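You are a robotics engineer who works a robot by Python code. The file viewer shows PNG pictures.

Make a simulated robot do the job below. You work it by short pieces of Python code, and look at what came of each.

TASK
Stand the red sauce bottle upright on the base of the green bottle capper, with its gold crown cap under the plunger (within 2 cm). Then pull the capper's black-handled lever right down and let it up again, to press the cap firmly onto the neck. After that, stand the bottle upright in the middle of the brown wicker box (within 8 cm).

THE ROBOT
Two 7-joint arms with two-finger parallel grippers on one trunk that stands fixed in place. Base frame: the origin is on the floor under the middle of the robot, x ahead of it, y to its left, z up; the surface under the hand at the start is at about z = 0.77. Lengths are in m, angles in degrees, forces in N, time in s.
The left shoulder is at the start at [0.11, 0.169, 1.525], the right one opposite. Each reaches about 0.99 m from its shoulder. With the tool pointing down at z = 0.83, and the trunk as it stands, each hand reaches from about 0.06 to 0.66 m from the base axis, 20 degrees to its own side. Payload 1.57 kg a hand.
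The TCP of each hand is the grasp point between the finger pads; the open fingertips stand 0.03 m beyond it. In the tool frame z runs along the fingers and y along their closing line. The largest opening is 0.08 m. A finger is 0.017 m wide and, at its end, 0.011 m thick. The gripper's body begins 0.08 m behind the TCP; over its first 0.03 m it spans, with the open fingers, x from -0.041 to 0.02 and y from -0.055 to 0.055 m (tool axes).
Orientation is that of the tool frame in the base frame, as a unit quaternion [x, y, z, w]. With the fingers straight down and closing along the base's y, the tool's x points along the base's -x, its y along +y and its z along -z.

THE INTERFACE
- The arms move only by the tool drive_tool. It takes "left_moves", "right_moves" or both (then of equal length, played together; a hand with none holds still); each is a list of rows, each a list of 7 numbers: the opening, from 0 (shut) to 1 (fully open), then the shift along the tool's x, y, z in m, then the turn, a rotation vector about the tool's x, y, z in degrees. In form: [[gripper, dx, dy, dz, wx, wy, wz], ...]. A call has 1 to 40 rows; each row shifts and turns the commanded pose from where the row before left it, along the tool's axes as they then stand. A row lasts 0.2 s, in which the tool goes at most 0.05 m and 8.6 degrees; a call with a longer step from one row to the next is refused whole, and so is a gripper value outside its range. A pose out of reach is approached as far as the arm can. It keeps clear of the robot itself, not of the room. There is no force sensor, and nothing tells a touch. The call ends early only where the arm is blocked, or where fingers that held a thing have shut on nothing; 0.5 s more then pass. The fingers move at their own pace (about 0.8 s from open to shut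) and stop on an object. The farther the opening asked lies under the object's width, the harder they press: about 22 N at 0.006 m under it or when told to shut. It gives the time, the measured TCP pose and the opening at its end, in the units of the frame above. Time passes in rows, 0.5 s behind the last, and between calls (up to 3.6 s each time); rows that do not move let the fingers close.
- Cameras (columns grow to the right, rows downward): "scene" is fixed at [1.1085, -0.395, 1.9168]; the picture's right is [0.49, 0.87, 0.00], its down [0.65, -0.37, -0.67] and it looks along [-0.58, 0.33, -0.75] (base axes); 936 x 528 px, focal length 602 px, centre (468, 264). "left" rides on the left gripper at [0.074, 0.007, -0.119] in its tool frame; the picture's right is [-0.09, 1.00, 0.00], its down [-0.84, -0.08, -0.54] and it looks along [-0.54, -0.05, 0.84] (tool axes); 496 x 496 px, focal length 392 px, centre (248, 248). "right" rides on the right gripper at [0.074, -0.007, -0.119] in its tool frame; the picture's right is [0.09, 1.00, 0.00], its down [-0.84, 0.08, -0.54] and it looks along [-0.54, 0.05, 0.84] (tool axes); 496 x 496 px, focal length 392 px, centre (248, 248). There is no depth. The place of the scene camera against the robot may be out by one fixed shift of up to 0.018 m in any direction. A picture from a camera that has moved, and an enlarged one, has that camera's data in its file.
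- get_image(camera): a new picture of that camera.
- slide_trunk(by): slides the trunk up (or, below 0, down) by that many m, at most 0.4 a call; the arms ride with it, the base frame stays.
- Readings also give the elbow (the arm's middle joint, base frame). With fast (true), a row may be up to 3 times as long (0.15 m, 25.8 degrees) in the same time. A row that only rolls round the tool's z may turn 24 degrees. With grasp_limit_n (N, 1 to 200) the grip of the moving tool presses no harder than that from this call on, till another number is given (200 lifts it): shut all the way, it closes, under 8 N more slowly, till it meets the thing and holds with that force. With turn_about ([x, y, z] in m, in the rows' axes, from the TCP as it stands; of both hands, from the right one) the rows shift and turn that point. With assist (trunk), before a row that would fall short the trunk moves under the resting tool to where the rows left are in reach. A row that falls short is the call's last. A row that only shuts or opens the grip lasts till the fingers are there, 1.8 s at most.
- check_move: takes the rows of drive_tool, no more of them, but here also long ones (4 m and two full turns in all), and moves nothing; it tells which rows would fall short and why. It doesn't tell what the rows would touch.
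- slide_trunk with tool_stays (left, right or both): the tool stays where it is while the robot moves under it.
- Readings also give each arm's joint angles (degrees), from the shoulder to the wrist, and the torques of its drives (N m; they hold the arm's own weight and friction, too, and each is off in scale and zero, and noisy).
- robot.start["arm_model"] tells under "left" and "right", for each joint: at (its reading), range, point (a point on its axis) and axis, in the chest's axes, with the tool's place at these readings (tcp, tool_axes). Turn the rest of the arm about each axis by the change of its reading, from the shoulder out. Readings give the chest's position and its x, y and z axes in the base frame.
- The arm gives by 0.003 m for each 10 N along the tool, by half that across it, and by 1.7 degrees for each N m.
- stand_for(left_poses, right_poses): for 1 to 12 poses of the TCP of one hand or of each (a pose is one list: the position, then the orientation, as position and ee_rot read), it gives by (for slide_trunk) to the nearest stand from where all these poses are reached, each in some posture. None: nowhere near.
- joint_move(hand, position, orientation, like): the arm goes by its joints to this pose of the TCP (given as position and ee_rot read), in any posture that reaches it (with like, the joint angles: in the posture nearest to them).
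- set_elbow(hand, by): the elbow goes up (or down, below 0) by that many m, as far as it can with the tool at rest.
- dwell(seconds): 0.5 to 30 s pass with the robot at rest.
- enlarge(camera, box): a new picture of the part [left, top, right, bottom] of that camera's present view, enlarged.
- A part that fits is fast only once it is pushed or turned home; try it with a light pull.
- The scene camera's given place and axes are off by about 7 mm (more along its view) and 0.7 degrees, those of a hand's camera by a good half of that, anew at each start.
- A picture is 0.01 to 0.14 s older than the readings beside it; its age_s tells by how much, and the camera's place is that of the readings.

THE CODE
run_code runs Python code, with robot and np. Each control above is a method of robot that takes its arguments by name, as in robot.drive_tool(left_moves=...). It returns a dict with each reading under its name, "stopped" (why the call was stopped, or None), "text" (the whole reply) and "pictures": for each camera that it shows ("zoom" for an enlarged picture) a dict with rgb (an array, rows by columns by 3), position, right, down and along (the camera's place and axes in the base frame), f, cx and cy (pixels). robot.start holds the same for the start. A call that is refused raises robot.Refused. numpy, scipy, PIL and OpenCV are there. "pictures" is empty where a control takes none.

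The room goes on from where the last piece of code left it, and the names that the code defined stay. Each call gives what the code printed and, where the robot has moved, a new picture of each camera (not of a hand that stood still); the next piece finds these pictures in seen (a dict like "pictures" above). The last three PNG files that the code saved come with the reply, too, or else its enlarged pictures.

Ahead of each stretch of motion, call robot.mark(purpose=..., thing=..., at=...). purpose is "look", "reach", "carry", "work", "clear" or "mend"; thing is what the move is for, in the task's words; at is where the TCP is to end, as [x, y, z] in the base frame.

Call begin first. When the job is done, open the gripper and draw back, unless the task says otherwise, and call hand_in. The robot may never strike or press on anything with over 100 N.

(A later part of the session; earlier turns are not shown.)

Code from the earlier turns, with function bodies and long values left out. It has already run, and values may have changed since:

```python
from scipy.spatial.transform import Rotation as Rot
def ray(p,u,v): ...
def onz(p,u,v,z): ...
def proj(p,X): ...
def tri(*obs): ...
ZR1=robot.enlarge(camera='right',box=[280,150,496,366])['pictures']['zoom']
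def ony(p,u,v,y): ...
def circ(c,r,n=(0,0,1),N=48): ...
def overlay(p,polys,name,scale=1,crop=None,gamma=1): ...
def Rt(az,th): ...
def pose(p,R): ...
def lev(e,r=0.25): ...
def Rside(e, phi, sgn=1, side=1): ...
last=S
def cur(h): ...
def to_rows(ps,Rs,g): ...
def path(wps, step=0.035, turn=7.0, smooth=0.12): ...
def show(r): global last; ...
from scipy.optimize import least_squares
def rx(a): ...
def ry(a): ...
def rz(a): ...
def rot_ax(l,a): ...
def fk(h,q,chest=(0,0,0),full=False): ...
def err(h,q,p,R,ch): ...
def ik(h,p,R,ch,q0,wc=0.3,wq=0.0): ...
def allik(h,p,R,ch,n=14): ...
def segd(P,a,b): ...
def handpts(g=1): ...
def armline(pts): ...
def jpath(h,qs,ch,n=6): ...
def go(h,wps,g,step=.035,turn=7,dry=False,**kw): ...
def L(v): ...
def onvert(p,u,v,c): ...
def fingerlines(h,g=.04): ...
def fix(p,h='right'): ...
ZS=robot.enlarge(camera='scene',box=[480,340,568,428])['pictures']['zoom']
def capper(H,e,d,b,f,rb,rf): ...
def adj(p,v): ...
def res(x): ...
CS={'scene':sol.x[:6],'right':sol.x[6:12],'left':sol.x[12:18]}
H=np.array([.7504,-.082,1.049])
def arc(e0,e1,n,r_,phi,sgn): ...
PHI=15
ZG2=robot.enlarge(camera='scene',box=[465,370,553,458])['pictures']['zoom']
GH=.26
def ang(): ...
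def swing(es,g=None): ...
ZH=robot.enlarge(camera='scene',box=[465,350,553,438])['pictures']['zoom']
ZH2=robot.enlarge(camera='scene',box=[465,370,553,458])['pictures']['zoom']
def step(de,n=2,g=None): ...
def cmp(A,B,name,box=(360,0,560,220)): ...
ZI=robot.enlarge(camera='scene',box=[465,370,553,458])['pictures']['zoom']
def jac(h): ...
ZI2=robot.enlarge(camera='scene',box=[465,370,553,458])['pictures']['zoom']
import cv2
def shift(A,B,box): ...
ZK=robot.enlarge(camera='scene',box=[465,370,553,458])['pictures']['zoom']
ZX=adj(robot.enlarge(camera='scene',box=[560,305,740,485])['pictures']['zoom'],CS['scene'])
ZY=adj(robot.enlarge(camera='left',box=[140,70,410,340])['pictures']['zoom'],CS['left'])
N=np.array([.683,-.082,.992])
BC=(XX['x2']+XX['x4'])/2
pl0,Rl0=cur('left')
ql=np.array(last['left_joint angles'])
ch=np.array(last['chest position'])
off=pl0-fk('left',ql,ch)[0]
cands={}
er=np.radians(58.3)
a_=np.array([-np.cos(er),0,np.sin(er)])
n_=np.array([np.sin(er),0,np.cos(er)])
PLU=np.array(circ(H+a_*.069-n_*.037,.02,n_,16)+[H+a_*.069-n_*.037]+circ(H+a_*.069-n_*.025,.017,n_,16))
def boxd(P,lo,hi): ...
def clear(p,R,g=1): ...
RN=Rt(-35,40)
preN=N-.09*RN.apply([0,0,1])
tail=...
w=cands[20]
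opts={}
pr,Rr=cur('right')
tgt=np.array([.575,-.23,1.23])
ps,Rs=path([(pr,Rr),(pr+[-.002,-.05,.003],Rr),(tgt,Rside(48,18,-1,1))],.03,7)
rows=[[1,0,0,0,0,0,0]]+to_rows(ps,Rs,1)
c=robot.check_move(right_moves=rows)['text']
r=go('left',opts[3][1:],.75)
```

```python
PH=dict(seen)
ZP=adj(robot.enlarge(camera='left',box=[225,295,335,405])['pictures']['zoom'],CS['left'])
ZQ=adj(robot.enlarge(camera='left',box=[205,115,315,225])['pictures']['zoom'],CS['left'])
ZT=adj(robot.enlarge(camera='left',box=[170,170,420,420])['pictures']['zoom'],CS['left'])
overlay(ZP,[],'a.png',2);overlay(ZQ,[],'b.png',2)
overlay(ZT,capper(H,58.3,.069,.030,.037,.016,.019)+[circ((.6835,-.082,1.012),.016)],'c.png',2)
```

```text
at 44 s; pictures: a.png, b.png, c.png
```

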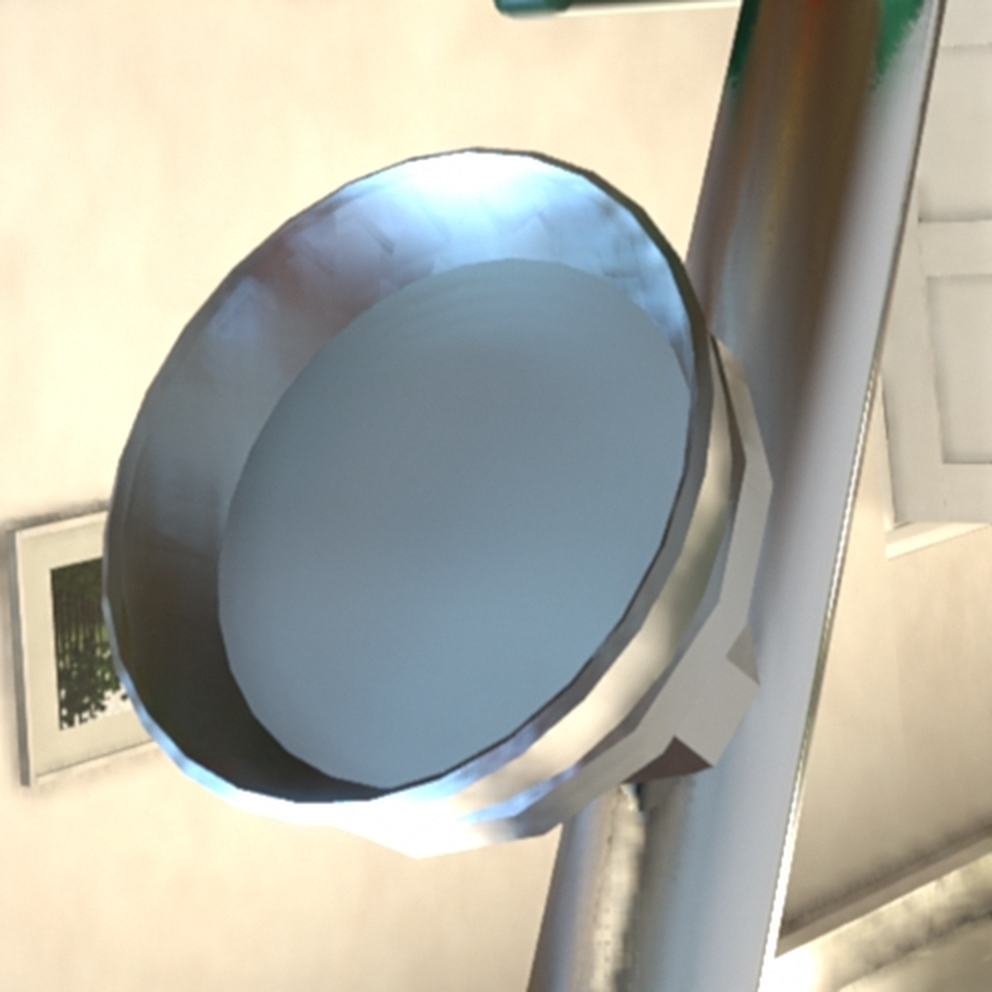

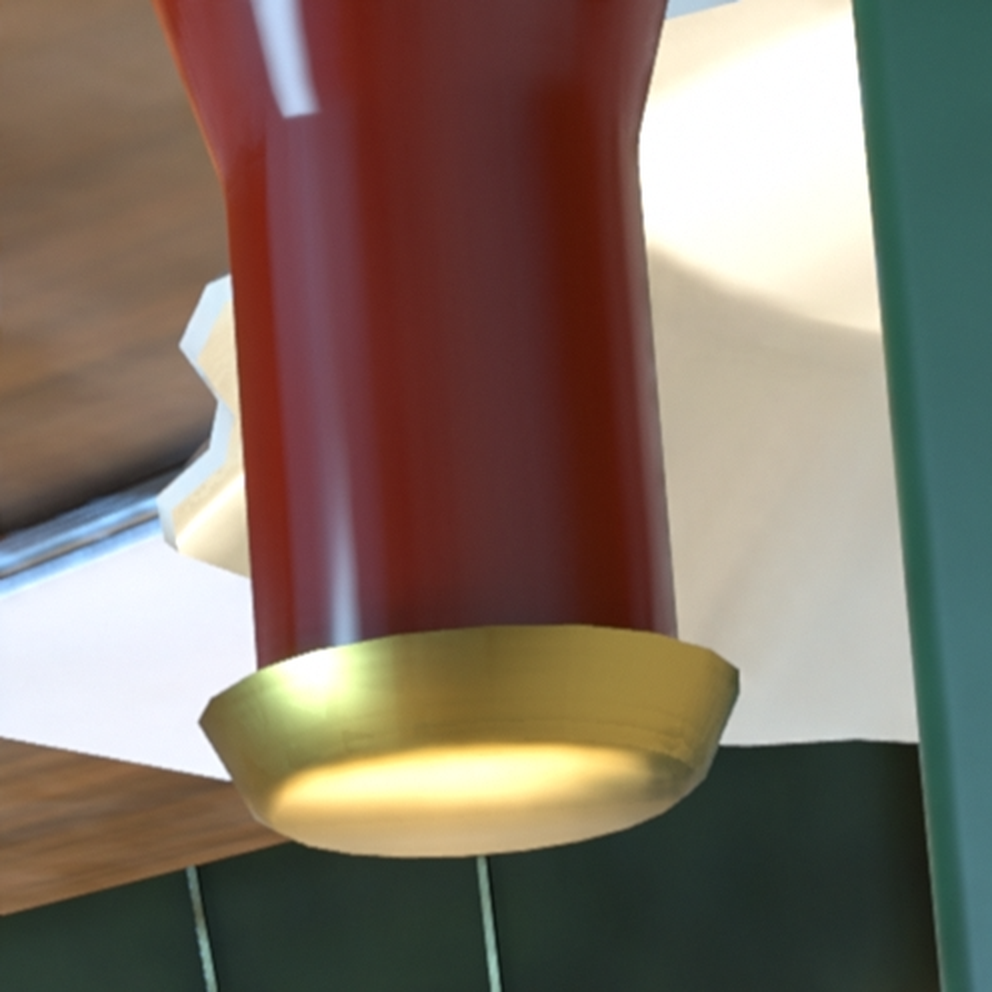

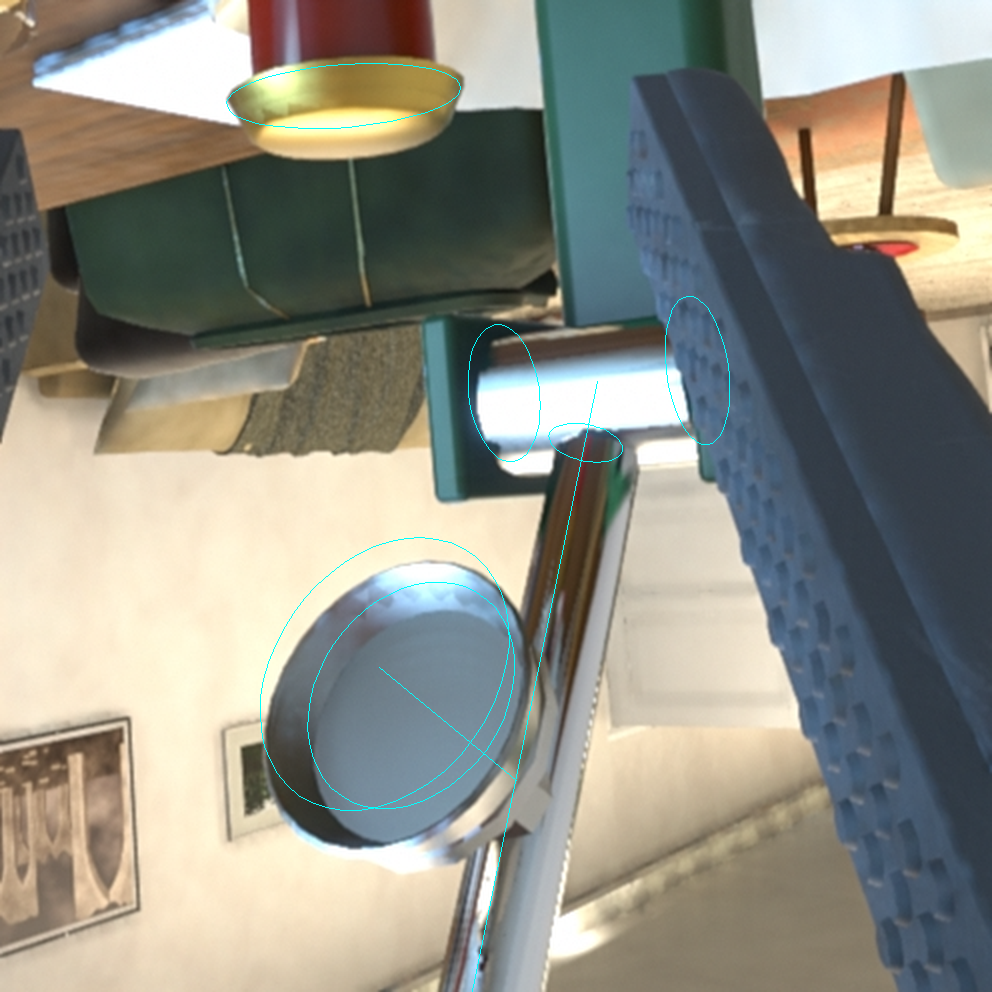

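```python
sS,sH,sG=[adj(Z,CS['scene']) for Z in(ZS,ZH,ZG2)];rR=adj(ZR1,CS['right'])
A2=lambda pts,s=2,o=(0,0):np.array(pts,float)/s+o
D=dict(
rimL=(ZP,A2([(480,147),(400,163),(300,212),(230,268),(150,382),(112,490),(103,600),(125,700),(180,770),(330,808),(430,790),(533,730),(625,630),(685,513),(706,400),(690,290),(640,207),(570,160)])),
floorL=(ZP,A2([(510,258),(420,278),(330,333),(260,430),(222,540),(225,650),(270,735),(350,778),(600,280),(660,325)])),
rimS=(sS,A2([(262,110),(215,123),(170,158),(138,208),(125,265),(135,330),(160,367)],2,(250,0))),
rimH=(sH,A2([(108,385),(117,330),(118,455),(150,512),(200,560),(260,590),(340,600),(410,582),(465,545)],3,(340,40))),
capL=(ZQ,A2([(200,722),(212,697),(260,667),(350,643),(480,627),(570,624),(660,632),(715,650),(739,675)])),
topL=(ZQ,A2([(270,828),(330,850),(420,857),(540,853),(630,828),(690,795)])),
capS=(sG,A2([(123,285),(135,345),(170,392),(230,425),(300,432),(370,415),(425,372),(455,305)],3,(360,0))),
rimR=(rR,A2([(500,266),(580,268),(660,277),(690,290)])),
hubL=(ZT,A2([(510,339),(650,329),(525,475),(680,463)])),
hubS=(sS,A2([(390,762),(440,730),(550,664),(580,646)],2,(250,0))),
hubR=(rR,A2([(260,458),(320,461),(250,586),(370,594)])),
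rodL=(ZT,A2([(545,510),(530,600),(632,490),(606,660),(560,900),(447,950)])),
rodS=(sS,A2([(238,5),(343,372),(432,670),(346,5),(399,190),(530,650)],2,(250,0))),
rodH=(sH,A2([(120,3),(243,195),(635,780),(288,3),(520,345),(750,708)],3,(340,40))))
def dcirc(k,c,r_,n,sh=np.zeros(3)):
    p,uv=D[k];C=np.array(circ(c+sh,r_,n,200));w=(C-p['position']);zz=w@p['along'];U=np.c_[p['cx']+p['f']*(w@p['right'])/zz,p['cy']+p['f']*(w@p['down'])/zz]
    return np.array([cv2.pointPolygonTest(U.astype(np.float32),(float(u),float(v)),True) for u,v in uv])/p['f']*zz.mean()*1000
def dcyl(k,c,ax,r_,sh=np.zeros(3)):
    p,uv=D[k];o=[]
    for u,v in uv:
        O,d=ray(p,u,v);m=np.cross(d,ax);o.append(abs((c+sh-O)@m)/np.linalg.norm(m)-r_)
    return np.array(o)*1000
def an(e): e=np.radians(e);return np.array([-np.cos(e),0,np.sin(e)]),np.array([np.sin(e),0,np.cos(e)])
def resb(x):
    h=x[:3]/1000;e0,e1=x[3:5];d,f,fb,rf,rb,rc,hc,rt,rh,rr=x[5:15]/1000;c=x[15:18]/1000;ss=x[18:21]/1000;sr=x[21:24]/1000
    a0,n0=an(e0);a1,n1=an(e1);z=np.array([0,0,1.]);y=np.array([0,1.,0])
    return np.r_[dcirc('rimL',h+a0*d-n0*f,rf,n0),dcirc('floorL',h+a0*d-n0*fb,rb,n0),dcirc('rimS',h+a0*d-n0*f,rf,n0,ss),dcirc('rimH',h+a1*d-n1*f,rf,n1,ss),dcirc('rimR',h+a0*d-n0*f,rf,n0,sr),
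      dcirc('capL',c,rc,z),dcirc('topL',c+z*hc,rt,z),dcirc('capS',c,rc,z,ss),dcyl('hubL',h,y,rh),dcyl('hubS',h,y,rh,ss),dcyl('hubR',h,y,rh,sr),dcyl('rodL',h,a0,rr),dcyl('rodS',h,a0,rr,ss),dcyl('rodH',h,a1,rr,ss),x[18:24]*.08,(e0-e1-50)*.3]
x0=np.r_[H*1000,58.3,7.8,70,37,30,19,16,16,6,13,12,7,683.5,-82,1012,np.zeros(6)]
def J(x): return np.array([(resb(x+np.eye(len(x))[i]*.02)-resb(x-np.eye(len(x))[i]*.02))/.04 for i in range(len(x))]).T
sb=least_squares(resb,x0,jac=J,max_nfev=15);x=sb.x
print(dict(zip('hx hy hz e0 e1 d f fb rf rb rc hc rt rh rr cx cy cz'.split(),x.round(1))),x[18:],np.sqrt(np.mean(sb.fun**2)))
for e in(x[4],x[4]-.4,5,3,1,0,-1):
    a1,n1=an(e);c=x[:3]+a1*x[5]-n1*x[6];print(round(e,1),'rim centre',c,'hinge-side rim',c-a1*x[8],'floor',x[:3]+a1*x[5]-n1*x[7])
print('cap top',x[17]+x[11],'cap x edges',x[15]+x[12],x[15]+x[10])
```

```text
{'hx': np.float64(747.4), 'hy': np.float64(-78.6), 'hz': np.float64(1052.3), 'e0': np.float64(58.2), 'e1': np.float64(8.5), 'd': np.float64(69.4), 'f': np.float64(36.7), 'fb': np.float64(30.4), 'rf': np.float64(19.7), 'rb': np.float64(15.8), 'rc': np.float64(15.8), 'hc': np.float64(6.2), 'rt': np.float64(12.4), 'rh': np.float64(11.1), 'rr': np.float64(6.5), 'cx': np.float64(679.5), 'cy': np.float64(-78.6), 'cz': np.float64(1012.6)} [ 2.9251 -3.2204 -2.769   3.6778 -1.5209 -1.6438] 0.24578043149696008
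8.5 rim centre [ 673.4212  -78.574  1026.1201] hinge-side rim [ 692.9117  -78.574  1023.2234] floor [ 674.3513  -78.574  1032.378 ]
8.1 rim centre [ 673.6056  -78.574  1025.6041] hinge-side rim [ 693.1158  -78.574  1022.8435] floor [ 674.4919  -78.574  1031.8684]
5 rim centre [ 675.1306  -78.574  1021.7098] hinge-side rim [ 694.7602  -78.574  1019.9924] floor [ 675.682   -78.574  1028.0124]
3 rim centre [ 676.241   -78.574  1019.2055] hinge-side rim [ 695.9186  -78.574  1018.1742] floor [ 676.5721  -78.574  1025.5235]
1 rim centre [ 677.4381  -78.574  1016.7415] hinge-side rim [ 697.1397  -78.574  1016.3976] floor [ 677.5486  -78.574  1023.0672]
0 rim centre [ 678.0688  -78.574  1015.5255] hinge-side rim [ 697.7733  -78.574  1015.5255] floor [ 678.0688  -78.574  1021.8522]
-1 rim centre [ 678.7205  -78.574  1014.3207] hinge-side rim [ 698.4221  -78.574  1014.6646] floor [ 678.6101  -78.574  1020.6465]
cap top 1018.7642179071252 cap x edges 691.9521934993876 695.3949475313375
at 44 s; pictures: none, as the robot has not moved
```

```python
boxes=dict(caprim=(415,130,490,150),neck=(398,125,440,175),shoulder=(340,170,400,260),foot=(335,440,520,525),cheek_n=(478,172,525,260),cheek_f=(700,220,790,330),post=(580,310,640,410),bell=(370,10,440,100),rod=(490,60,560,150),near=(80,300,160,380),box=(825,180,920,330))
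for n,b in boxes.items():
    o=[]
    for A,B in((ZH2,ZI),(ZI,ZI2),(ZG2,ZK)):
        try:o.append(shift(A,B,b))
        except Exception as ex:o.append(None)
    print(n,*o)
q=adj(ZI,CS['scene'])
pts=dict(caprim=(.696,-.092,1.012),shoulder=(.68,-.111,.92),foot=(.705,-.10,.79),cheek_n=(.738,-.108,1.05),cheek_f=(.79,-.056,1.06),post=(.79,-.105,1.05))
for ax,piv in(((0,-1,0),(.596,0,.772)),((1,0,0),(0,-.156,.772))):
    Q=Rot.from_rotvec(np.radians(.1)*np.array(ax));print(ax,{k:(proj(q,Q.apply(np.array(P)-piv)+piv)-proj(q,P)).round(2) for k,P in pts.items()})
a1,n1=an(7.8);a2,n2=an(7.7);print('bell per 0.1deg',proj(q,H+a2*.069-n2*.03)-proj(q,H+a1*.069-n1*.03))
```

```text
caprim [-0.03 -0.01] [-0.26 -1.03] [-0.68 -0.09]
neck [0.02 0.04] [-0.34 -0.97] [-0.54  0.08]
shoulder [-0.01 -0.02] [-0.44 -0.15] [-0.31 -0.26]
foot [ 0.02 -0.02] [ 0.08 -0.25] [-0.3  -0.12]
cheek_n [-0.01  0.03] [-0.81 -1.58] [-0.54 -0.08]
cheek_f [-0.05 -0.07] [-0.71 -1.61] [-0.49 -0.2 ]
post [-0.04 -0.09] [-0.77 -1.63] [-0.44 -0.28]
bell [0.13 1.32] [-0.6  -1.11] [-0.42 -0.14]
rod [0.04 0.86] [-0.41 -0.88] [-0.83  0.22]
near [-0.01 -0.03] [-0.01 -0.09] [-0.59 -0.08]
box [-0.01 -0.03] [-0.05  0.01] [ 0.01 -0.03]
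(0, -1, 0) {'caprim': array([-0.78, -1.45]), 'shoulder': array([-0.44, -0.91]), 'foot': array([-0.03, -0.33]), 'cheek_n': array([-0.96, -1.88]), 'cheek_f': array([-1.01, -2.14]), 'post': array([-0.98, -2.11])}
(1, 0, 0) {'caprim': array([-1.24,  0.48]), 'shoulder': array([-0.73,  0.28]), 'foot': array([-0.07, -0.08]), 'cheek_n': array([-1.52,  0.69]), 'cheek_f': array([-1.51,  0.58]), 'post': array([-1.54,  0.74])}
bell per 0.1deg [0.0525 0.3287]
at 44 s; pictures: none, as the robot has not moved
```

```python
H=np.array([.749,-.0805,1.0505]);Y=H[1]
N=np.array([.6815,-.0805,.993])
def sweepclear(p,R,g):
    hp=p+R.apply(handpts(g));m1=m2=1
    for e in np.linspace(58,-4,32):
        a1,n1=an(e);m1=min(m1,segd(hp,H,H+a1*.21).min()-.0065,segd(hp,H+a1*.21,H+a1*.305).min()-.0125)
        B=np.array(circ(H+a1*.0694-n1*.038,.021,n1,24)+circ(H+a1*.0694-n1*.024,.018,n1,24));m2=min(m2,np.linalg.norm(hp[:,None]-B,axis=2).min())
    return round(m1,3),round(m2,3)
for az,th in((-70,35),(-76,35),(-80,37),(-76,32)):
    RN=Rt(az,th);pre2=N-.065*RN.apply([0,0,1])
    ps,Rs=path([cur('left'),(pre2,RN),(N,RN)],.025,7);rows=to_rows(ps,Rs,.85)
    tl=[(N,RN),(np.array([.645,-.01,1.05]),Rt(az+15,th)),(np.array([.66,.04,1.21]),Rt(-25,th)),(np.array([BC[0],BC[1],1.22]),Rt(0,th)),(np.array([BC[0],BC[1],.98]),Rt(0,th))]
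    print(az,th,np.min([clear(p,R,.85) for p,R in zip(ps,Rs)],0).round(3),sweepclear(N+[-.005,0,0],RN,.85),robot.check_move(left_moves=rows+to_rows([a for a,b in tl],[b for a,b in tl],.75))['text'][:200],len(rows))
pr,Rr=cur('right');RL=Rside(58,PHI,-1,1);PL=lev(58,.255)
ps,Rs=path([(pr,Rr),(PL-.06*RL.apply([0,0,1]),RL),(PL,RL)],.03,7)
w2=[(PL,RL)]+arc(58,-6,12,.255,PHI,-1)
print(robot.check_move(right_moves=to_rows(ps,Rs,1)+to_rows([w[0] for w in w2],[w[1] for w in w2],1))['text'])
# size of the hand camera's housing, from the scene view of the right hand
zc=adj(robot.enlarge(camera='scene',box=[240,270,430,390])['pictures']['zoom'],CS['scene'])
overlay(zc,[[pr+Rr.apply(v) for v in[(.05,y,-.105),(.095,y,-.105),(.095,y,-.15),(.05,y,-.15),(.05,y,-.105)]] for y in(-.03,.03)],'a.png')
```

```text
-70 35 [0.043 0.03  0.016 0.015 0.017] (np.float64(0.014), np.float64(0.009)) every row is in reach 9
-76 35 [0.039 0.029 0.012 0.012 0.017] (np.float64(0.018), np.float64(0.008)) every row is in reach 10
-80 37 [0.036 0.025 0.01  0.017 0.017] (np.float64(0.019), np.float64(0.009)) every row is in reach 11
-76 32 [0.04  0.034 0.013 0.006 0.017] (np.float64(0.02), np.float64(0.009)) every row is in reach 10
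right hand would fall short: row 9, 10, 11, 12, 13, 14, 15, 16, 17, 18, 19 (row 9: joint 3, 6 at its end (1 is at the shoulder); short by 0.025 m and 5.0 degrees; another posture of the arm reaches the last pose; with assist the robot looks for a place from which the rows are in reach)
at 44 s; pictures: scene, a.png
```

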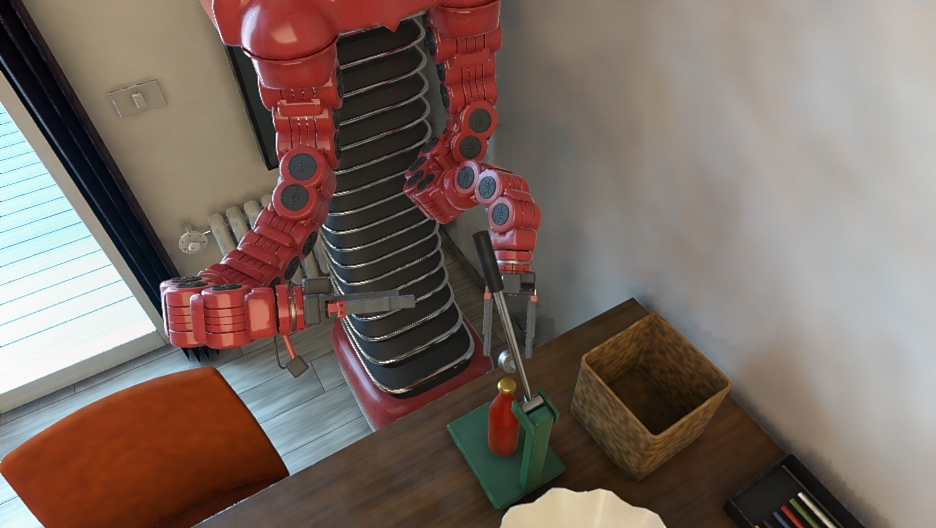

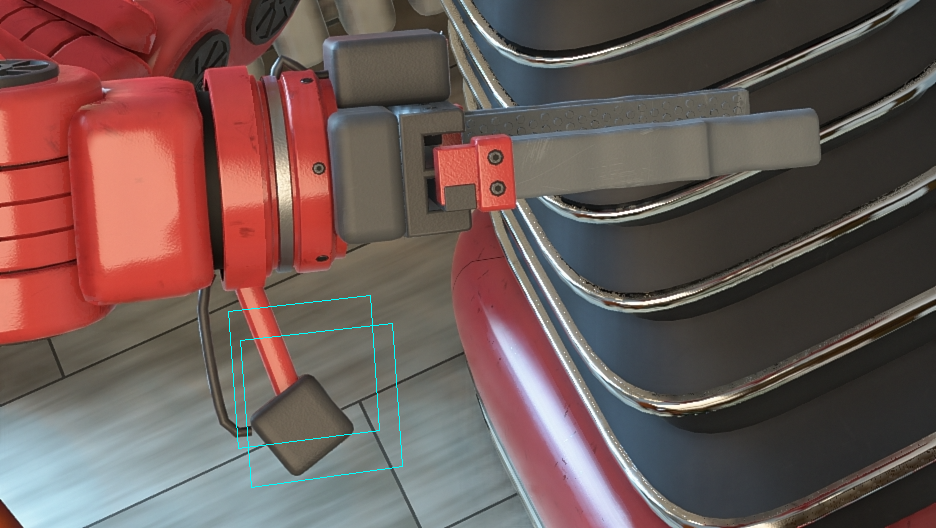

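```python
for phi in(10,15,20):
  for rr in(.255,.265):
    RL=Rside(58,phi,-1,1);PL=lev(58,rr)
    for nm,via in(('axis',PL-.06*RL.apply([0,0,1])),('low',PL+[-.004,-.055,-.002])):
        ps,Rs=path([(pr,Rr),(via,RL),(PL,RL)],.03,7)
        w2=[(PL,RL)]+[(lev(e,rr),Rside(e,phi,-1,1)) for e in(56,51,45,39,33,27,21,16,12,8,4,0,-4)]
        print(phi,rr,nm,len(ps)-1,robot.check_move(right_moves=to_rows(ps,Rs,1)+to_rows([w[0] for w in w2],[w[1] for w in w2],1))['text'][:170])
```

```text
10 0.255 axis 7 right hand would fall short: row 10, 11, 12, 13, 14, 15, 16, 17, 18, 19, 20 (row 10: joint 3, 6 at its end (1 is at the shoulder); short by 0.025 m and 6.0 degrees; anoth
10 0.255 low 7 right hand would fall short: row 10, 11, 12, 13, 14, 15, 16, 17, 18, 19, 20 (row 10: joint 3, 6 at its end (1 is at the shoulder); short by 0.025 m and 6.0 degrees; anoth
10 0.265 axis 7 right hand would fall short: row 10, 11, 12, 13, 14, 15, 16, 17, 18, 19, 20 (row 10: joint 3, 6 at its end (1 is at the shoulder); short by 0.027 m and 6.0 degrees; anoth
10 0.265 low 7 right hand would fall short: row 10, 11, 12, 13, 14, 15, 16, 17, 18, 19, 20 (row 10: joint 3, 6 at its end (1 is at the shoulder); short by 0.027 m and 6.0 degrees; anoth
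15 0.255 axis 7 right hand would fall short: row 9, 10, 11, 12, 13, 14, 15, 16, 17, 18, 19, 20 (row 9: joint 3, 6 at its end (1 is at the shoulder); short by 0.009 m and 2.0 degrees; ano
15 0.255 low 7 right hand would fall short: row 9, 10, 11, 12, 13, 14, 15, 16, 17, 18, 19, 20 (row 9: joint 3, 6 at its end (1 is at the shoulder); short by 0.009 m and 2.0 degrees; ano
15 0.265 axis 7 right hand would fall short: row 9, 10, 11, 12, 13, 14, 15, 16, 17, 18, 19, 20 (row 9: joint 3, 6 at its end (1 is at the shoulder); short by 0.013 m and 3.0 degrees; ano
15 0.265 low 7 right hand would fall short: row 9, 10, 11, 12, 13, 14, 15, 16, 17, 18, 19, 20 (row 9: joint 3, 6 at its end (1 is at the shoulder); short by 0.013 m and 3.0 degrees; ano
20 0.255 axis 7 right hand would fall short: row 9, 10, 11, 12, 13, 14, 15, 16, 17, 18, 19, 20 (row 9: joint 3, 6 at its end (1 is at the shoulder); short by 0.019 m and 4.0 degrees; ano
20 0.255 low 7 right hand would fall short: row 9, 10, 11, 12, 13, 14, 15, 16, 17, 18, 19, 20 (row 9: joint 3, 6 at its end (1 is at the shoulder); short by 0.019 m and 4.0 degrees; ano
20 0.265 axis 7 right hand would fall short: row 9, 10, 11, 12, 13, 14, 15, 16, 17, 18, 19, 20 (row 9: joint 3, 6 at its end (1 is at the shoulder); short by 0.022 m and 4.0 degrees; ano
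20 0.265 low 7 right hand would fall short: row 9, 10, 11, 12, 13, 14, 15, 16, 17, 18, 19, 20 (row 9: joint 3, 6 at its end (1 is at the shoulder); short by 0.022 m and 4.0 degrees; ano
at 44 s; pictures: scene
```

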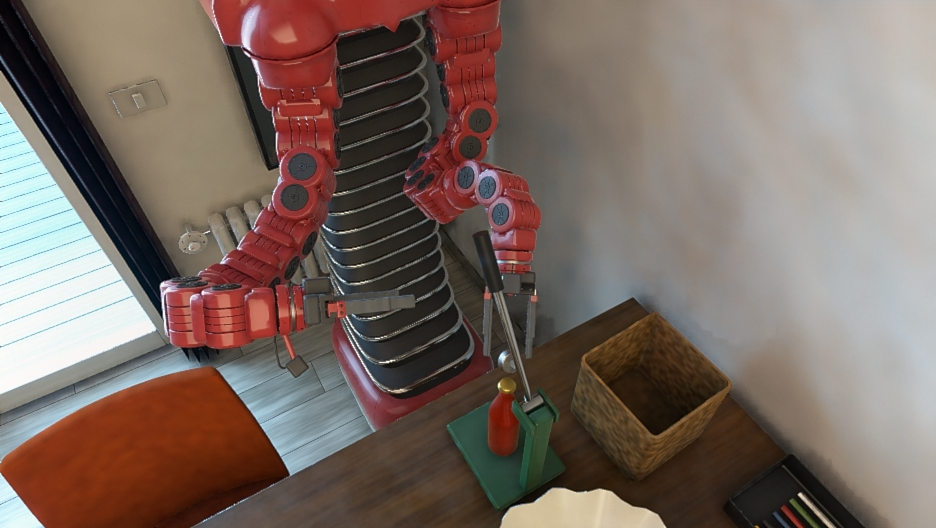

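```python
RN=Rt(-73,36);pre2=N-.065*RN.apply([0,0,1])
psl,Rsl=path([cur('left'),(pre2+[-.005,0,0],Rt(-69,36)),(N,RN)],.025,7);rl=to_rows(psl,Rsl,.75)
print(np.min([clear(p,R,.75) for p,R in zip(psl,Rsl)],0).round(3),sweepclear(N+[-.005,0,0],RN,.75),len(rl))
def pad(rows,n,front=False):
    z=[[rows[0 if front else -1][0],0,0,0,0,0,0]]*(n-len(rows));return z+rows if front else rows+z
RR_=.26;RL=Rside(58,PHI,-1,1);PL=lev(58,RR_)
w2=[(PL,RL)]+[(lev(e,RR_),Rside(e,PHI,-1,1)) for e in(56,51,45,39,33,27,21,16,12,8,4,0,-4)];ra=to_rows([w[0] for w in w2],[w[1] for w in w2],1)
for nm,vias in dict(a=[(PL-.06*RL.apply([0,0,1]),RL)],b=[(PL-.085*RL.apply([0,0,1]),RL)],c=[(PL+[-.008,-.06,-.012],Rside(52,12,-1,1))],d=[(PL+[-.008,-.06,-.02],Rside(52,5,-1,1))]).items():
    ps,Rs=path([(pr,Rr)]+vias+[(PL,RL)],.03,7);rr_=to_rows(ps,Rs,1);n=max(len(rl),len(rr_))
    print(nm,n,robot.check_move(left_moves=pad(rl,n+len(ra)),right_moves=pad(rr_,n)+ra)['text'])
```

```text
[0.042 0.028 0.018 0.015 0.013] (np.float64(0.016), np.float64(0.005)) 9
a 9 right hand would fall short: row 11, 12, 13, 14, 15, 16, 17, 18, 19, 20, 21, 22 (row 11: joint 3, 6 at its end (1 is at the shoulder); short by 0.011 m and 2.0 degrees; another posture of the arm reaches the last pose; with assist the robot looks for a place from which the rows are in reach)
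b 9 right hand would fall short: row 11, 12, 13, 14, 15, 16, 17, 18, 19, 20, 21, 22 (row 11: joint 3, 6 at its end (1 is at the shoulder); short by 0.011 m and 2.0 degrees; another posture of the arm reaches the last pose; with assist the robot looks for a place from which the rows are in reach)
c 9 right hand would fall short: row 11, 12, 13, 14, 15, 16, 17, 18, 19, 20, 21, 22 (row 11: joint 3, 6 at its end (1 is at the shoulder); short by 0.011 m and 2.0 degrees; another posture of the arm reaches the last pose; with assist the robot looks for a place from which the rows are in reach)
d 9 right hand would fall short: row 11, 12, 13, 14, 15, 16, 17, 18, 19, 20, 21, 22 (row 11: joint 3, 6 at its end (1 is at the shoulder); short by 0.011 m and 2.0 degrees; another posture of the arm reaches the last pose; with assist the robot looks for a place from which the rows are in reach)
at 44 s; pictures: scene
```

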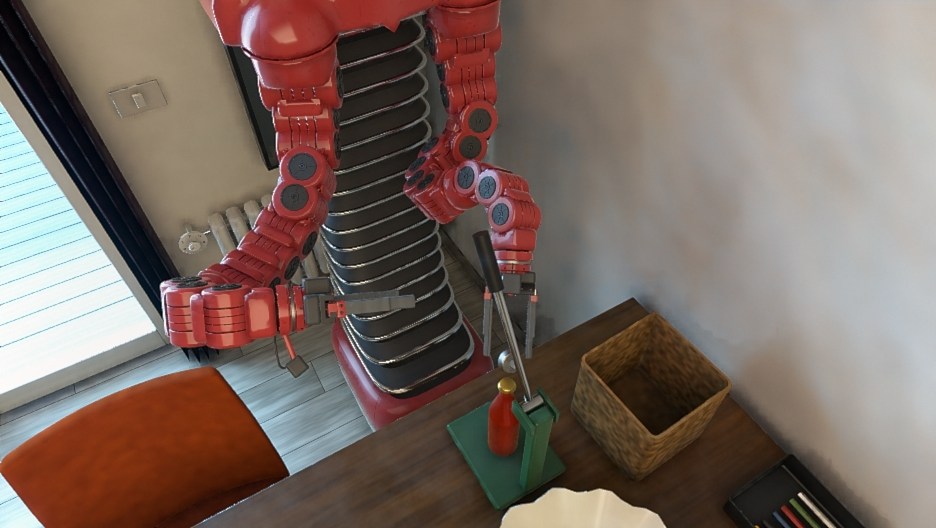

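```python
def Rs2(e,phi,psi,dl=0):
    a1,n1=an(e);return Rot.from_rotvec(np.radians(psi)*a1)*Rside(e+dl,phi,-1,1)
for phi,psi in((15,0),(0,0),(0,-15),(15,-15),(15,15),(0,15),(-10,0),(25,15),(25,-15)):
    RL=Rs2(58,phi,psi)
    w2=[(pr,Rr),(PL-.06*RL.apply([0,0,1]),RL),(PL,RL)]+[(lev(e,RR_),Rs2(e,phi,psi)) for e in(50,40,30,20,10,0,-4)]
    print(phi,psi,RL.apply([0,0,1]).round(2),robot.check_move(right_moves=to_rows([w[0] for w in w2],[w[1] for w in w2],1))['text'][:150])
for q in allik('right',PL,Rside(58,15,-1,1),ch,24): print(q.round(0),fk('right',q,ch,True)[3][3].round(3))
```

```text
15 0 [ 0.14  0.97 -0.22] right hand would fall short: row 3, 4, 5, 6, 7, 8, 9 (row 3: joint 3, 6 at its end (1 is at the shoulder); short by 0.015 m and 3.0 degrees; another p
0 0 [0. 1. 0.] right hand would fall short: row 4, 5, 6, 7, 8, 9 (row 4: joint 3, 6 at its end (1 is at the shoulder); short by 0.026 m and 6.0 degrees; another post
0 -15 [0.22 0.97 0.14] right hand would fall short: row 9 (row 9: joint 6, 7 at its end (1 is at the shoulder); short by 0.008 m and 2.0 degrees; another posture of the arm 
15 -15 [ 0.35  0.93 -0.09] right hand would fall short: row 1, 2, 3, 4, 5, 6, 7, 8, 9 (row 1: joint 3, 6 at its end (1 is at the shoulder); short by 0.07 m and 12.0 degrees; ano
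15 15 [-0.07  0.93 -0.35] right hand would fall short: row 4, 5, 6, 7, 8, 9 (row 4: joint 3, 6 at its end (1 is at the shoulder); short by 0.032 m and 7.0 degrees; another post
0 15 [-0.22  0.97 -0.14] right hand would fall short: row 1, 2, 5, 6, 7, 8, 9 (row 1: joint 2, 6 at its end (1 is at the shoulder); short by 0.024 m and 6.0 degrees; another p
-10 0 [-0.09  0.98  0.15] right hand would fall short: row 5, 6, 7, 8, 9 (row 5: joint 3, 6 at its end (1 is at the shoulder); short by 0.035 m and 7.0 degrees; another posture
25 15 [ 0.03  0.88 -0.48] right hand would fall short: row 3, 4, 5, 6, 7, 8, 9 (row 3: joint 3, 6 at its end (1 is at the shoulder); short by 0.005 m and 1.0 degrees; another p
25 -15 [ 0.42  0.88 -0.23] right hand would fall short: row 1, 2, 3, 4, 5, 6, 7, 8, 9 (row 1: joint 3, 6 at its end (1 is at the shoulder); short by 0.09 m and 16.0 degrees; ano
[-115.  -21.   33.  -14. -124.  -37.  -85.] [ 0.421 -0.315  1.207]
[-114.  -21.   34.  -14.   56.   37.   94.] [ 0.42  -0.315  1.209]
[  6.  21.  17.  18. -67.  36. 103.] [ 0.439 -0.331  1.187]
[  9.  21.  15.  19. 111. -36. -76.] [ 0.441 -0.332  1.185]
[ 24.  21.   1.  20.  96. -37. -73.] [ 0.449 -0.327  1.177]
[  41.   20.  -16.   19. -104.   38.  105.] [ 0.446 -0.314  1.181]
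at 44 s; pictures: scene
```

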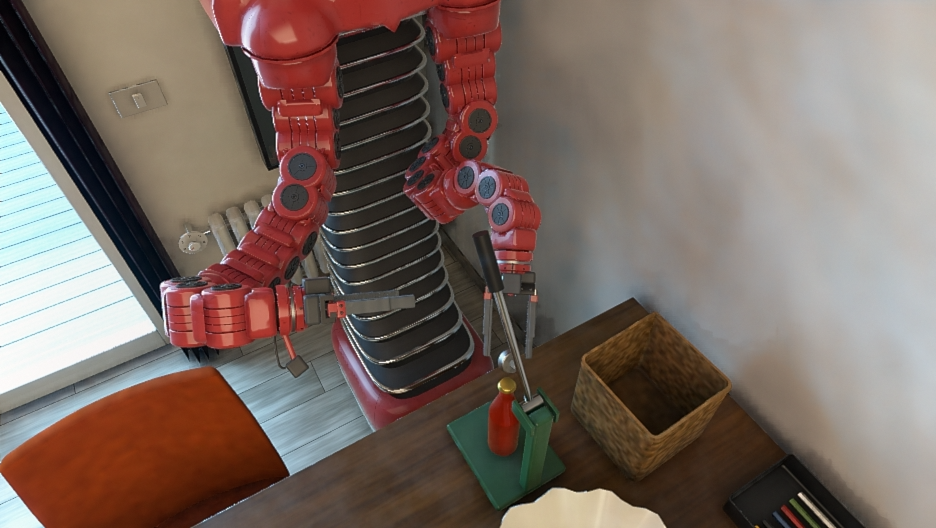

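```python
RL=Rside(58,PHI,-1,1)
ps,Rs=path([(pr,Rr),(PL+[-.008,-.062,-.006],Rside(54,13,-1,1)),(PL,RL)],.022,7);rr_=to_rows(ps,Rs,1)
for i,row in enumerate(rr_[::-1][:3]): row[0]=[.55,.65,.8][i]
print([clear(p,R,g[0])[0].round(3) for p,R,g in zip(ps[1:],Rs[1:],rr_)])
rl=to_rows(psl,Rsl,.8);n=max(len(rl),len(rr_))
c=robot.check_move(left_moves=pad(rl,n),right_moves=pad(rr_,n))['text'];print(c,len(rl),len(rr_));assert c.startswith('every')
robot.mark(purpose='mend',thing="red sauce bottle's neck and the capper's lever, to centre the cap in the plunger",at=L(N))
r=robot.drive_tool(left_moves=pad(rl,n),right_moves=pad(rr_,n));show(r)
w2=[cur('right')]+[(lev(e,RR_),Rside(e,PHI,-1,1)) for e in(56,51,45,39,33,27,21,16,12,8,4,0,-4)]
print(robot.check_move(right_moves=to_rows([w[0] for w in w2],[w[1] for w in w2],GH))['text'])
```

```text
[np.float64(0.099), np.float64(0.082), np.float64(0.065), np.float64(0.049), np.float64(0.035), np.float64(0.025), np.float64(0.015), np.float64(0.012), np.float64(0.009)]
every row is in reach 9 9
stopped None t 46.9
left [0.6823, -0.0791, 0.9925] [0.53, 0.716, -0.27, 0.365] gap 0.0638 q [36.5, 14.3, -30.2, 12.9, 9.4, -29.5, -67.0] tau [0.08, 9.36, -6.66, 3.32, 1.44, 0.3, 0.04] elb [0.4275, 0.1378, 1.1071]
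right [0.6112, -0.0818, 1.2726] [0.66, -0.417, -0.262, -0.567] gap 0.0441 q [-12.1, 20.9, 31.0, 14.9, 123.7, -37.0, -83.5] tau [0.83, 11.92, 2.71, 0.78, 1.4, 0.26, 0.06] elb [0.4268, -0.317, 1.2055]
chest [0.004, -0.0004, 1.3197]
every row is in reach
at 47 s; pictures: scene, right, left
```

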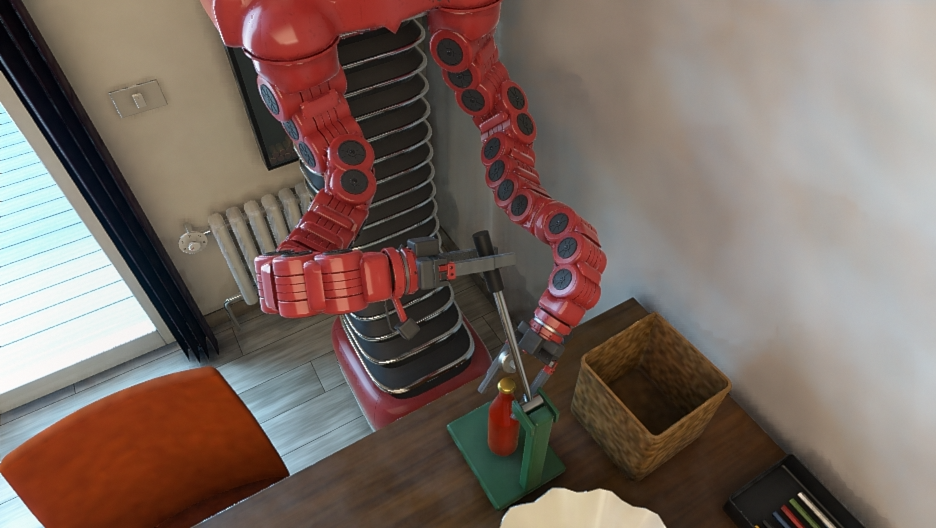

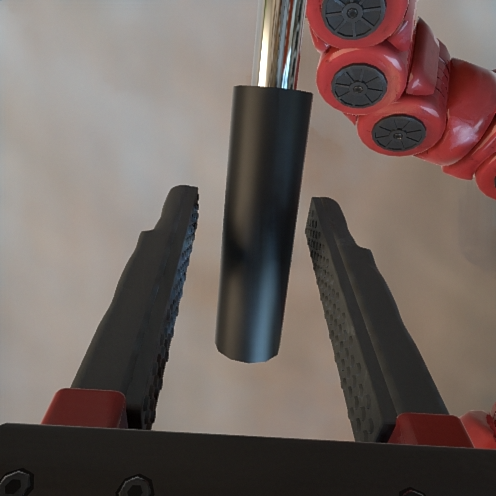

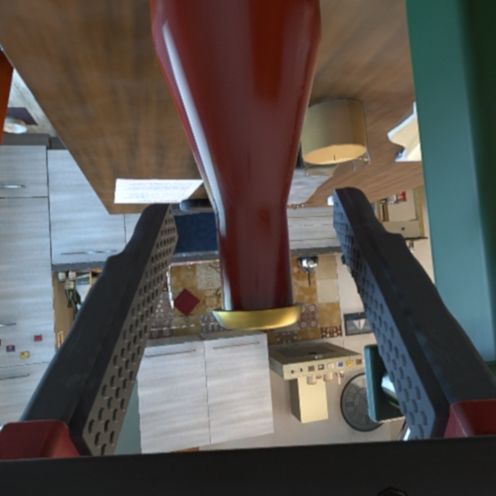

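```python
ZU0=adj(robot.enlarge(camera='left',box=[165,260,355,450])['pictures']['zoom'],CS['left'])
robot.mark(purpose='work',thing="capper's black-handled lever",at=L(lev(7,RR_)))
r=robot.drive_tool(right_moves=[[GH,0,0,0,0,0,0]]);show(r)
r=swing([56,51,45,39,33,27,21,16,12.5,11])
ZU=adj(robot.enlarge(camera='left',box=[165,260,355,450])['pictures']['zoom'],CS['left'])
ZV=adj(robot.enlarge(camera='scene',box=[465,350,553,438])['pictures']['zoom'],CS['scene'])
overlay(ZU,[],'a.png',2);overlay(ZV,[],'b.png',1)
```

```text
stopped None t 47.9
left [0.6819, -0.079, 0.9927] [0.53, 0.716, -0.27, 0.365] gap 0.0638 q [36.4, 14.3, -30.2, 12.9, 9.4, -29.5, -67.0] tau [0.08, 9.44, -6.71, 3.41, 1.62, 0.26, 0.05] elb [0.4275, 0.1378, 1.1071]
right [0.6114, -0.0802, 1.274] [0.66, -0.417, -0.264, -0.566] gap 0.0251 q [-12.0, 20.9, 31.0, 15.0, 123.9, -36.9, -83.3] tau [0.93, 12.3, 3.06, 0.13, 1.06, 1.67, 0.11] elb [0.4244, -0.316, 1.2056]
chest [0.0036, -0.0002, 1.3197]
every row is in reach
stopped None t 50.4
left [0.6818, -0.0787, 0.9929] [0.53, 0.716, -0.27, 0.365] gap 0.0638 q [36.5, 14.3, -30.1, 12.8, 9.5, -29.5, -67.0] tau [0.28, 9.83, -6.74, 3.12, 1.6, 0.23, 0.09] elb [0.429, 0.1419, 1.1115]
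right [0.4938, -0.0784, 1.0985] [0.706, -0.16, 0.026, -0.69] gap 0.0252 q [21.3, 4.8, 18.4, 27.9, 126.0, -28.0, -137.9] tau [1.31, 7.55, 2.43, -0.64, 0.71, 0.0, 0.09] elb [0.2576, -0.3407, 1.0181]
chest [0.0023, 0.0011, 1.3213]
angle (np.float64(10.65218504906779), np.float64(0.25967487364009634))
at 50 s; pictures: scene, right, a.png, b.png
```

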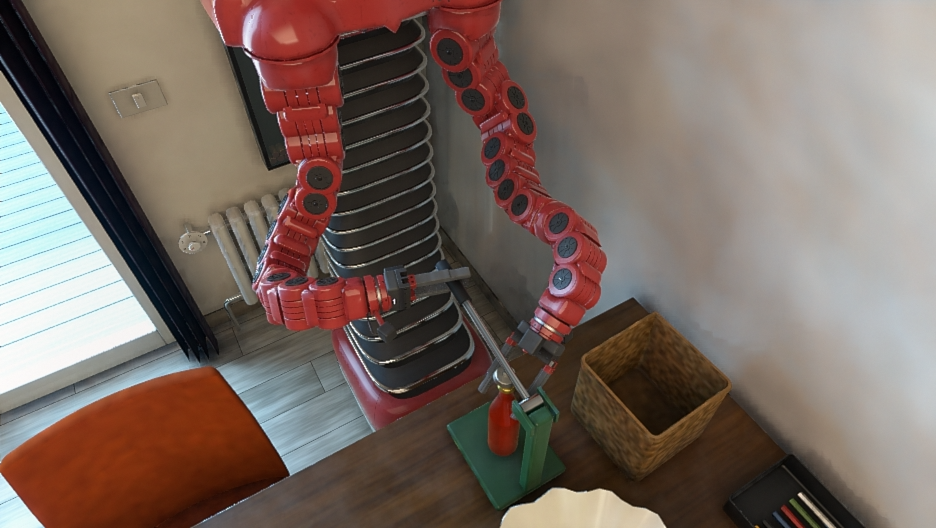

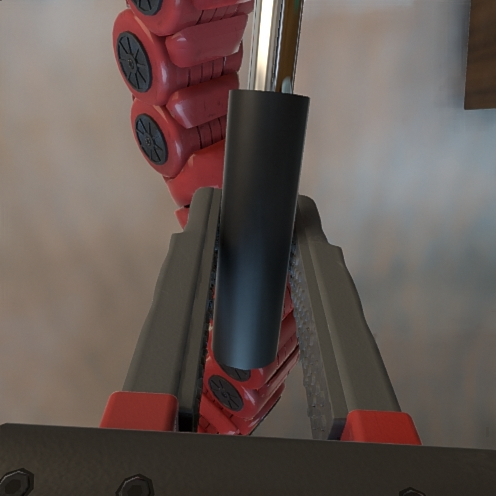

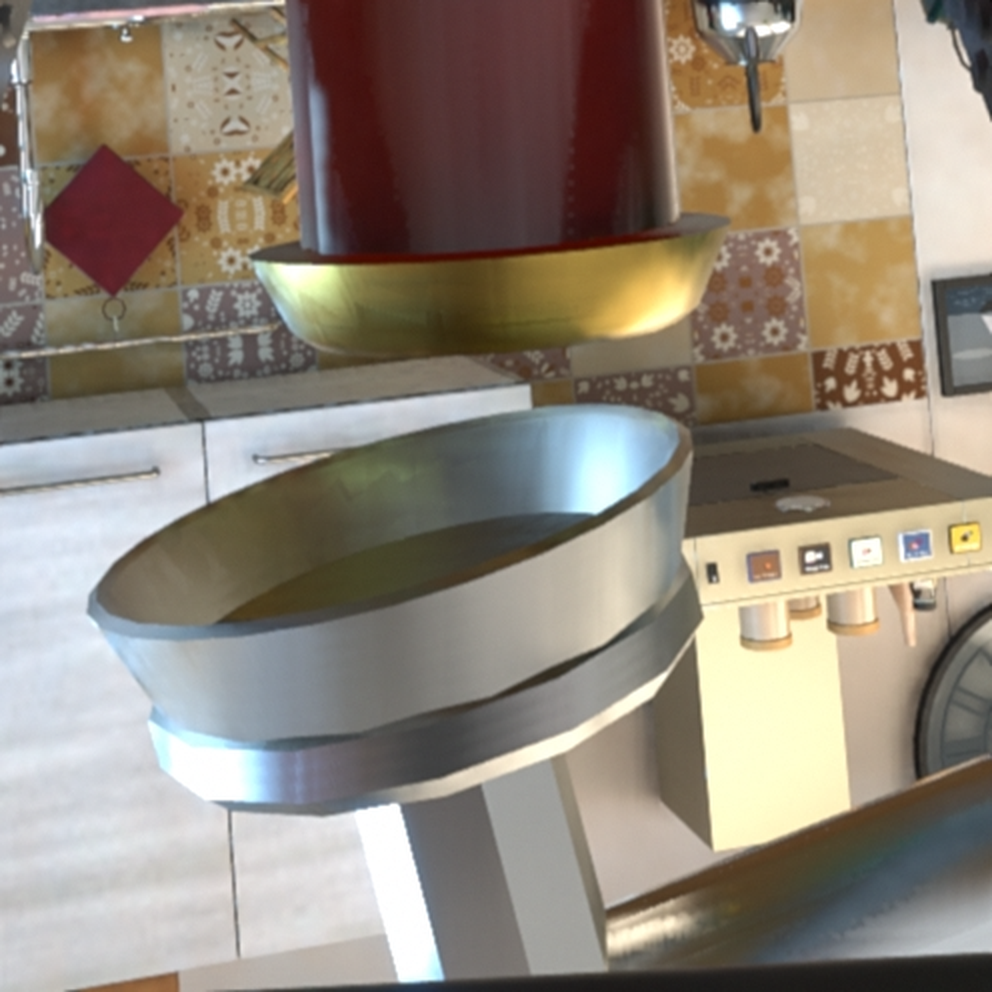

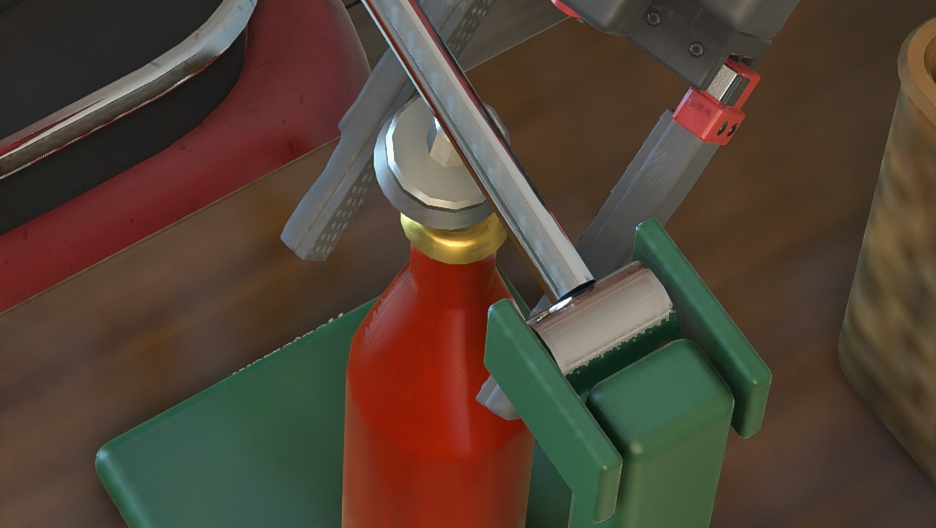

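```python
print('bell shift',shift(ZH,ZV,(370,130,440,220)))
D['rimU']=(ZU,A2([(88,605),(110,565),(160,530),(260,480),(400,433),(530,408),(630,405),(675,420),(692,445),(675,480),(620,520),(540,555),(420,597),(300,628),(190,640),(120,632)]))
D['capU']=(ZU,A2([(250,258),(280,243),(310,264),(420,263),(520,257),(640,242),(731,221),(700,212)]))
D['neckU']=(ZU,A2([(285,5),(300,235),(664,5),(681,210)]))
xb=sb.x.copy()
def resu(x):
    c=x[:3]/1000;b=x[3:6]/1000;a1,n1=an(x[6]);z=np.array([0,0,1.])
    return np.r_[dcirc('rimU',b,xb[8]/1000,n1),dcirc('capU',c,xb[10]/1000,z),dcirc('capL',c,xb[10]/1000,z)*.3,(x[1]-x[4])*.3]
x0=np.array([680,-79,1012,672.5,-79,1029,11.])
su=least_squares(resu,x0,jac=lambda x:np.array([(resu(x+np.eye(7)[i]*.02)-resu(x-np.eye(7)[i]*.02))/.04 for i in range(7)]).T,max_nfev=20);print(su.x,np.sqrt(np.mean(su.fun**2)))
CAP=su.x[:3]/1000
pl,Rl=cur('left');print('cap in tool',Rl.inv().apply(CAP-pl))
PI=adj(robot.get_image(camera='left')['pictures']['left'],CS['left'])
print('neck base',(onvert(PI,216,215,CAP)+onvert(PI,286,209,CAP))/2, 'finger mid',proj(PI,pl+Rl.apply([0,0,.029])),(171+177+334+333)/4,(205+240+188+224)/4)
```

```text
bell shift [-2.11 -9.67]
[ 680.8443  -77.1745 1013.0682  672.949   -75.5259 1029.7656   10.8936] 0.2500385224599935
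cap in tool [-0.0153 -0.0005 -0.0133]
neck base [ 0.6808 -0.0772  0.9806] finger mid [254.1425 209.6817] 253.75 214.25
at 50 s; pictures: none, as the robot has not moved
```

```python
pl,Rl=cur('left');dv=np.array([-.005,.0005,0])
robot.mark(purpose='mend',thing='red sauce bottle, centre its cap under the plunger',at=L(pl+dv))
r=robot.drive_tool(left_moves=[[0,0,0,0,0,0,0]]);show(r);assert .02<last['left_finger_gap']<.03
ps=[pl,pl+[0,0,.003],pl+dv*.5+[0,0,.003],pl+dv+[0,0,.003],pl+dv+[0,0,.001],pl+dv+[0,0,-.0005]]
r=robot.drive_tool(left_moves=to_rows(ps,[Rl]*6,0));show(r)
ZW=adj(robot.enlarge(camera='left',box=[165,260,355,450])['pictures']['zoom'],CS['left'])
ZW2=adj(robot.enlarge(camera='scene',box=[465,370,553,458])['pictures']['zoom'],CS['scene'])
overlay(ZW,[],'a.png',2);overlay(ZW2,[],'b.png',1)
```

```text
stopped None t 52.0
left [0.6808, -0.0806, 0.9924] [0.53, 0.717, -0.268, 0.365] gap 0.0248 q [36.3, 14.3, -30.2, 12.9, 9.2, -29.5, -66.9] tau [-1.04, 7.09, -7.03, -0.77, 1.46, -0.85, 0.1] elb [0.4295, 0.1411, 1.1078]
right [0.4938, -0.0784, 1.0983] [0.707, -0.159, 0.025, -0.688] gap 0.0252 q [21.2, 4.8, 18.5, 27.9, 125.9, -28.0, -137.8] tau [1.48, 7.8, 2.06, -1.86, 0.65, 0.17, 0.13] elb [0.2582, -0.3431, 1.0163]
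chest [0.0022, 0.0012, 1.3213]
stopped None t 53.4
left [0.6774, -0.0814, 0.9937] [0.53, 0.716, -0.273, 0.365] gap 0.0248 q [31.5, 13.7, -27.9, 14.9, 10.8, -30.9, -66.3] tau [0.27, 10.12, -4.8, 3.44, 0.96, 0.64, 0.07] elb [0.4239, 0.1333, 1.1037]
right [0.4938, -0.0784, 1.0983] [0.707, -0.159, 0.025, -0.688] gap 0.0252 q [21.2, 4.9, 18.5, 27.9, 126.0, -28.0, -137.6] tau [1.66, 7.39, 2.18, -2.57, 0.68, 0.24, 0.11] elb [0.2582, -0.3431, 1.0163]
chest [0.0021, 0.0011, 1.3209]
at 53 s; pictures: scene, left, a.png, b.png
```

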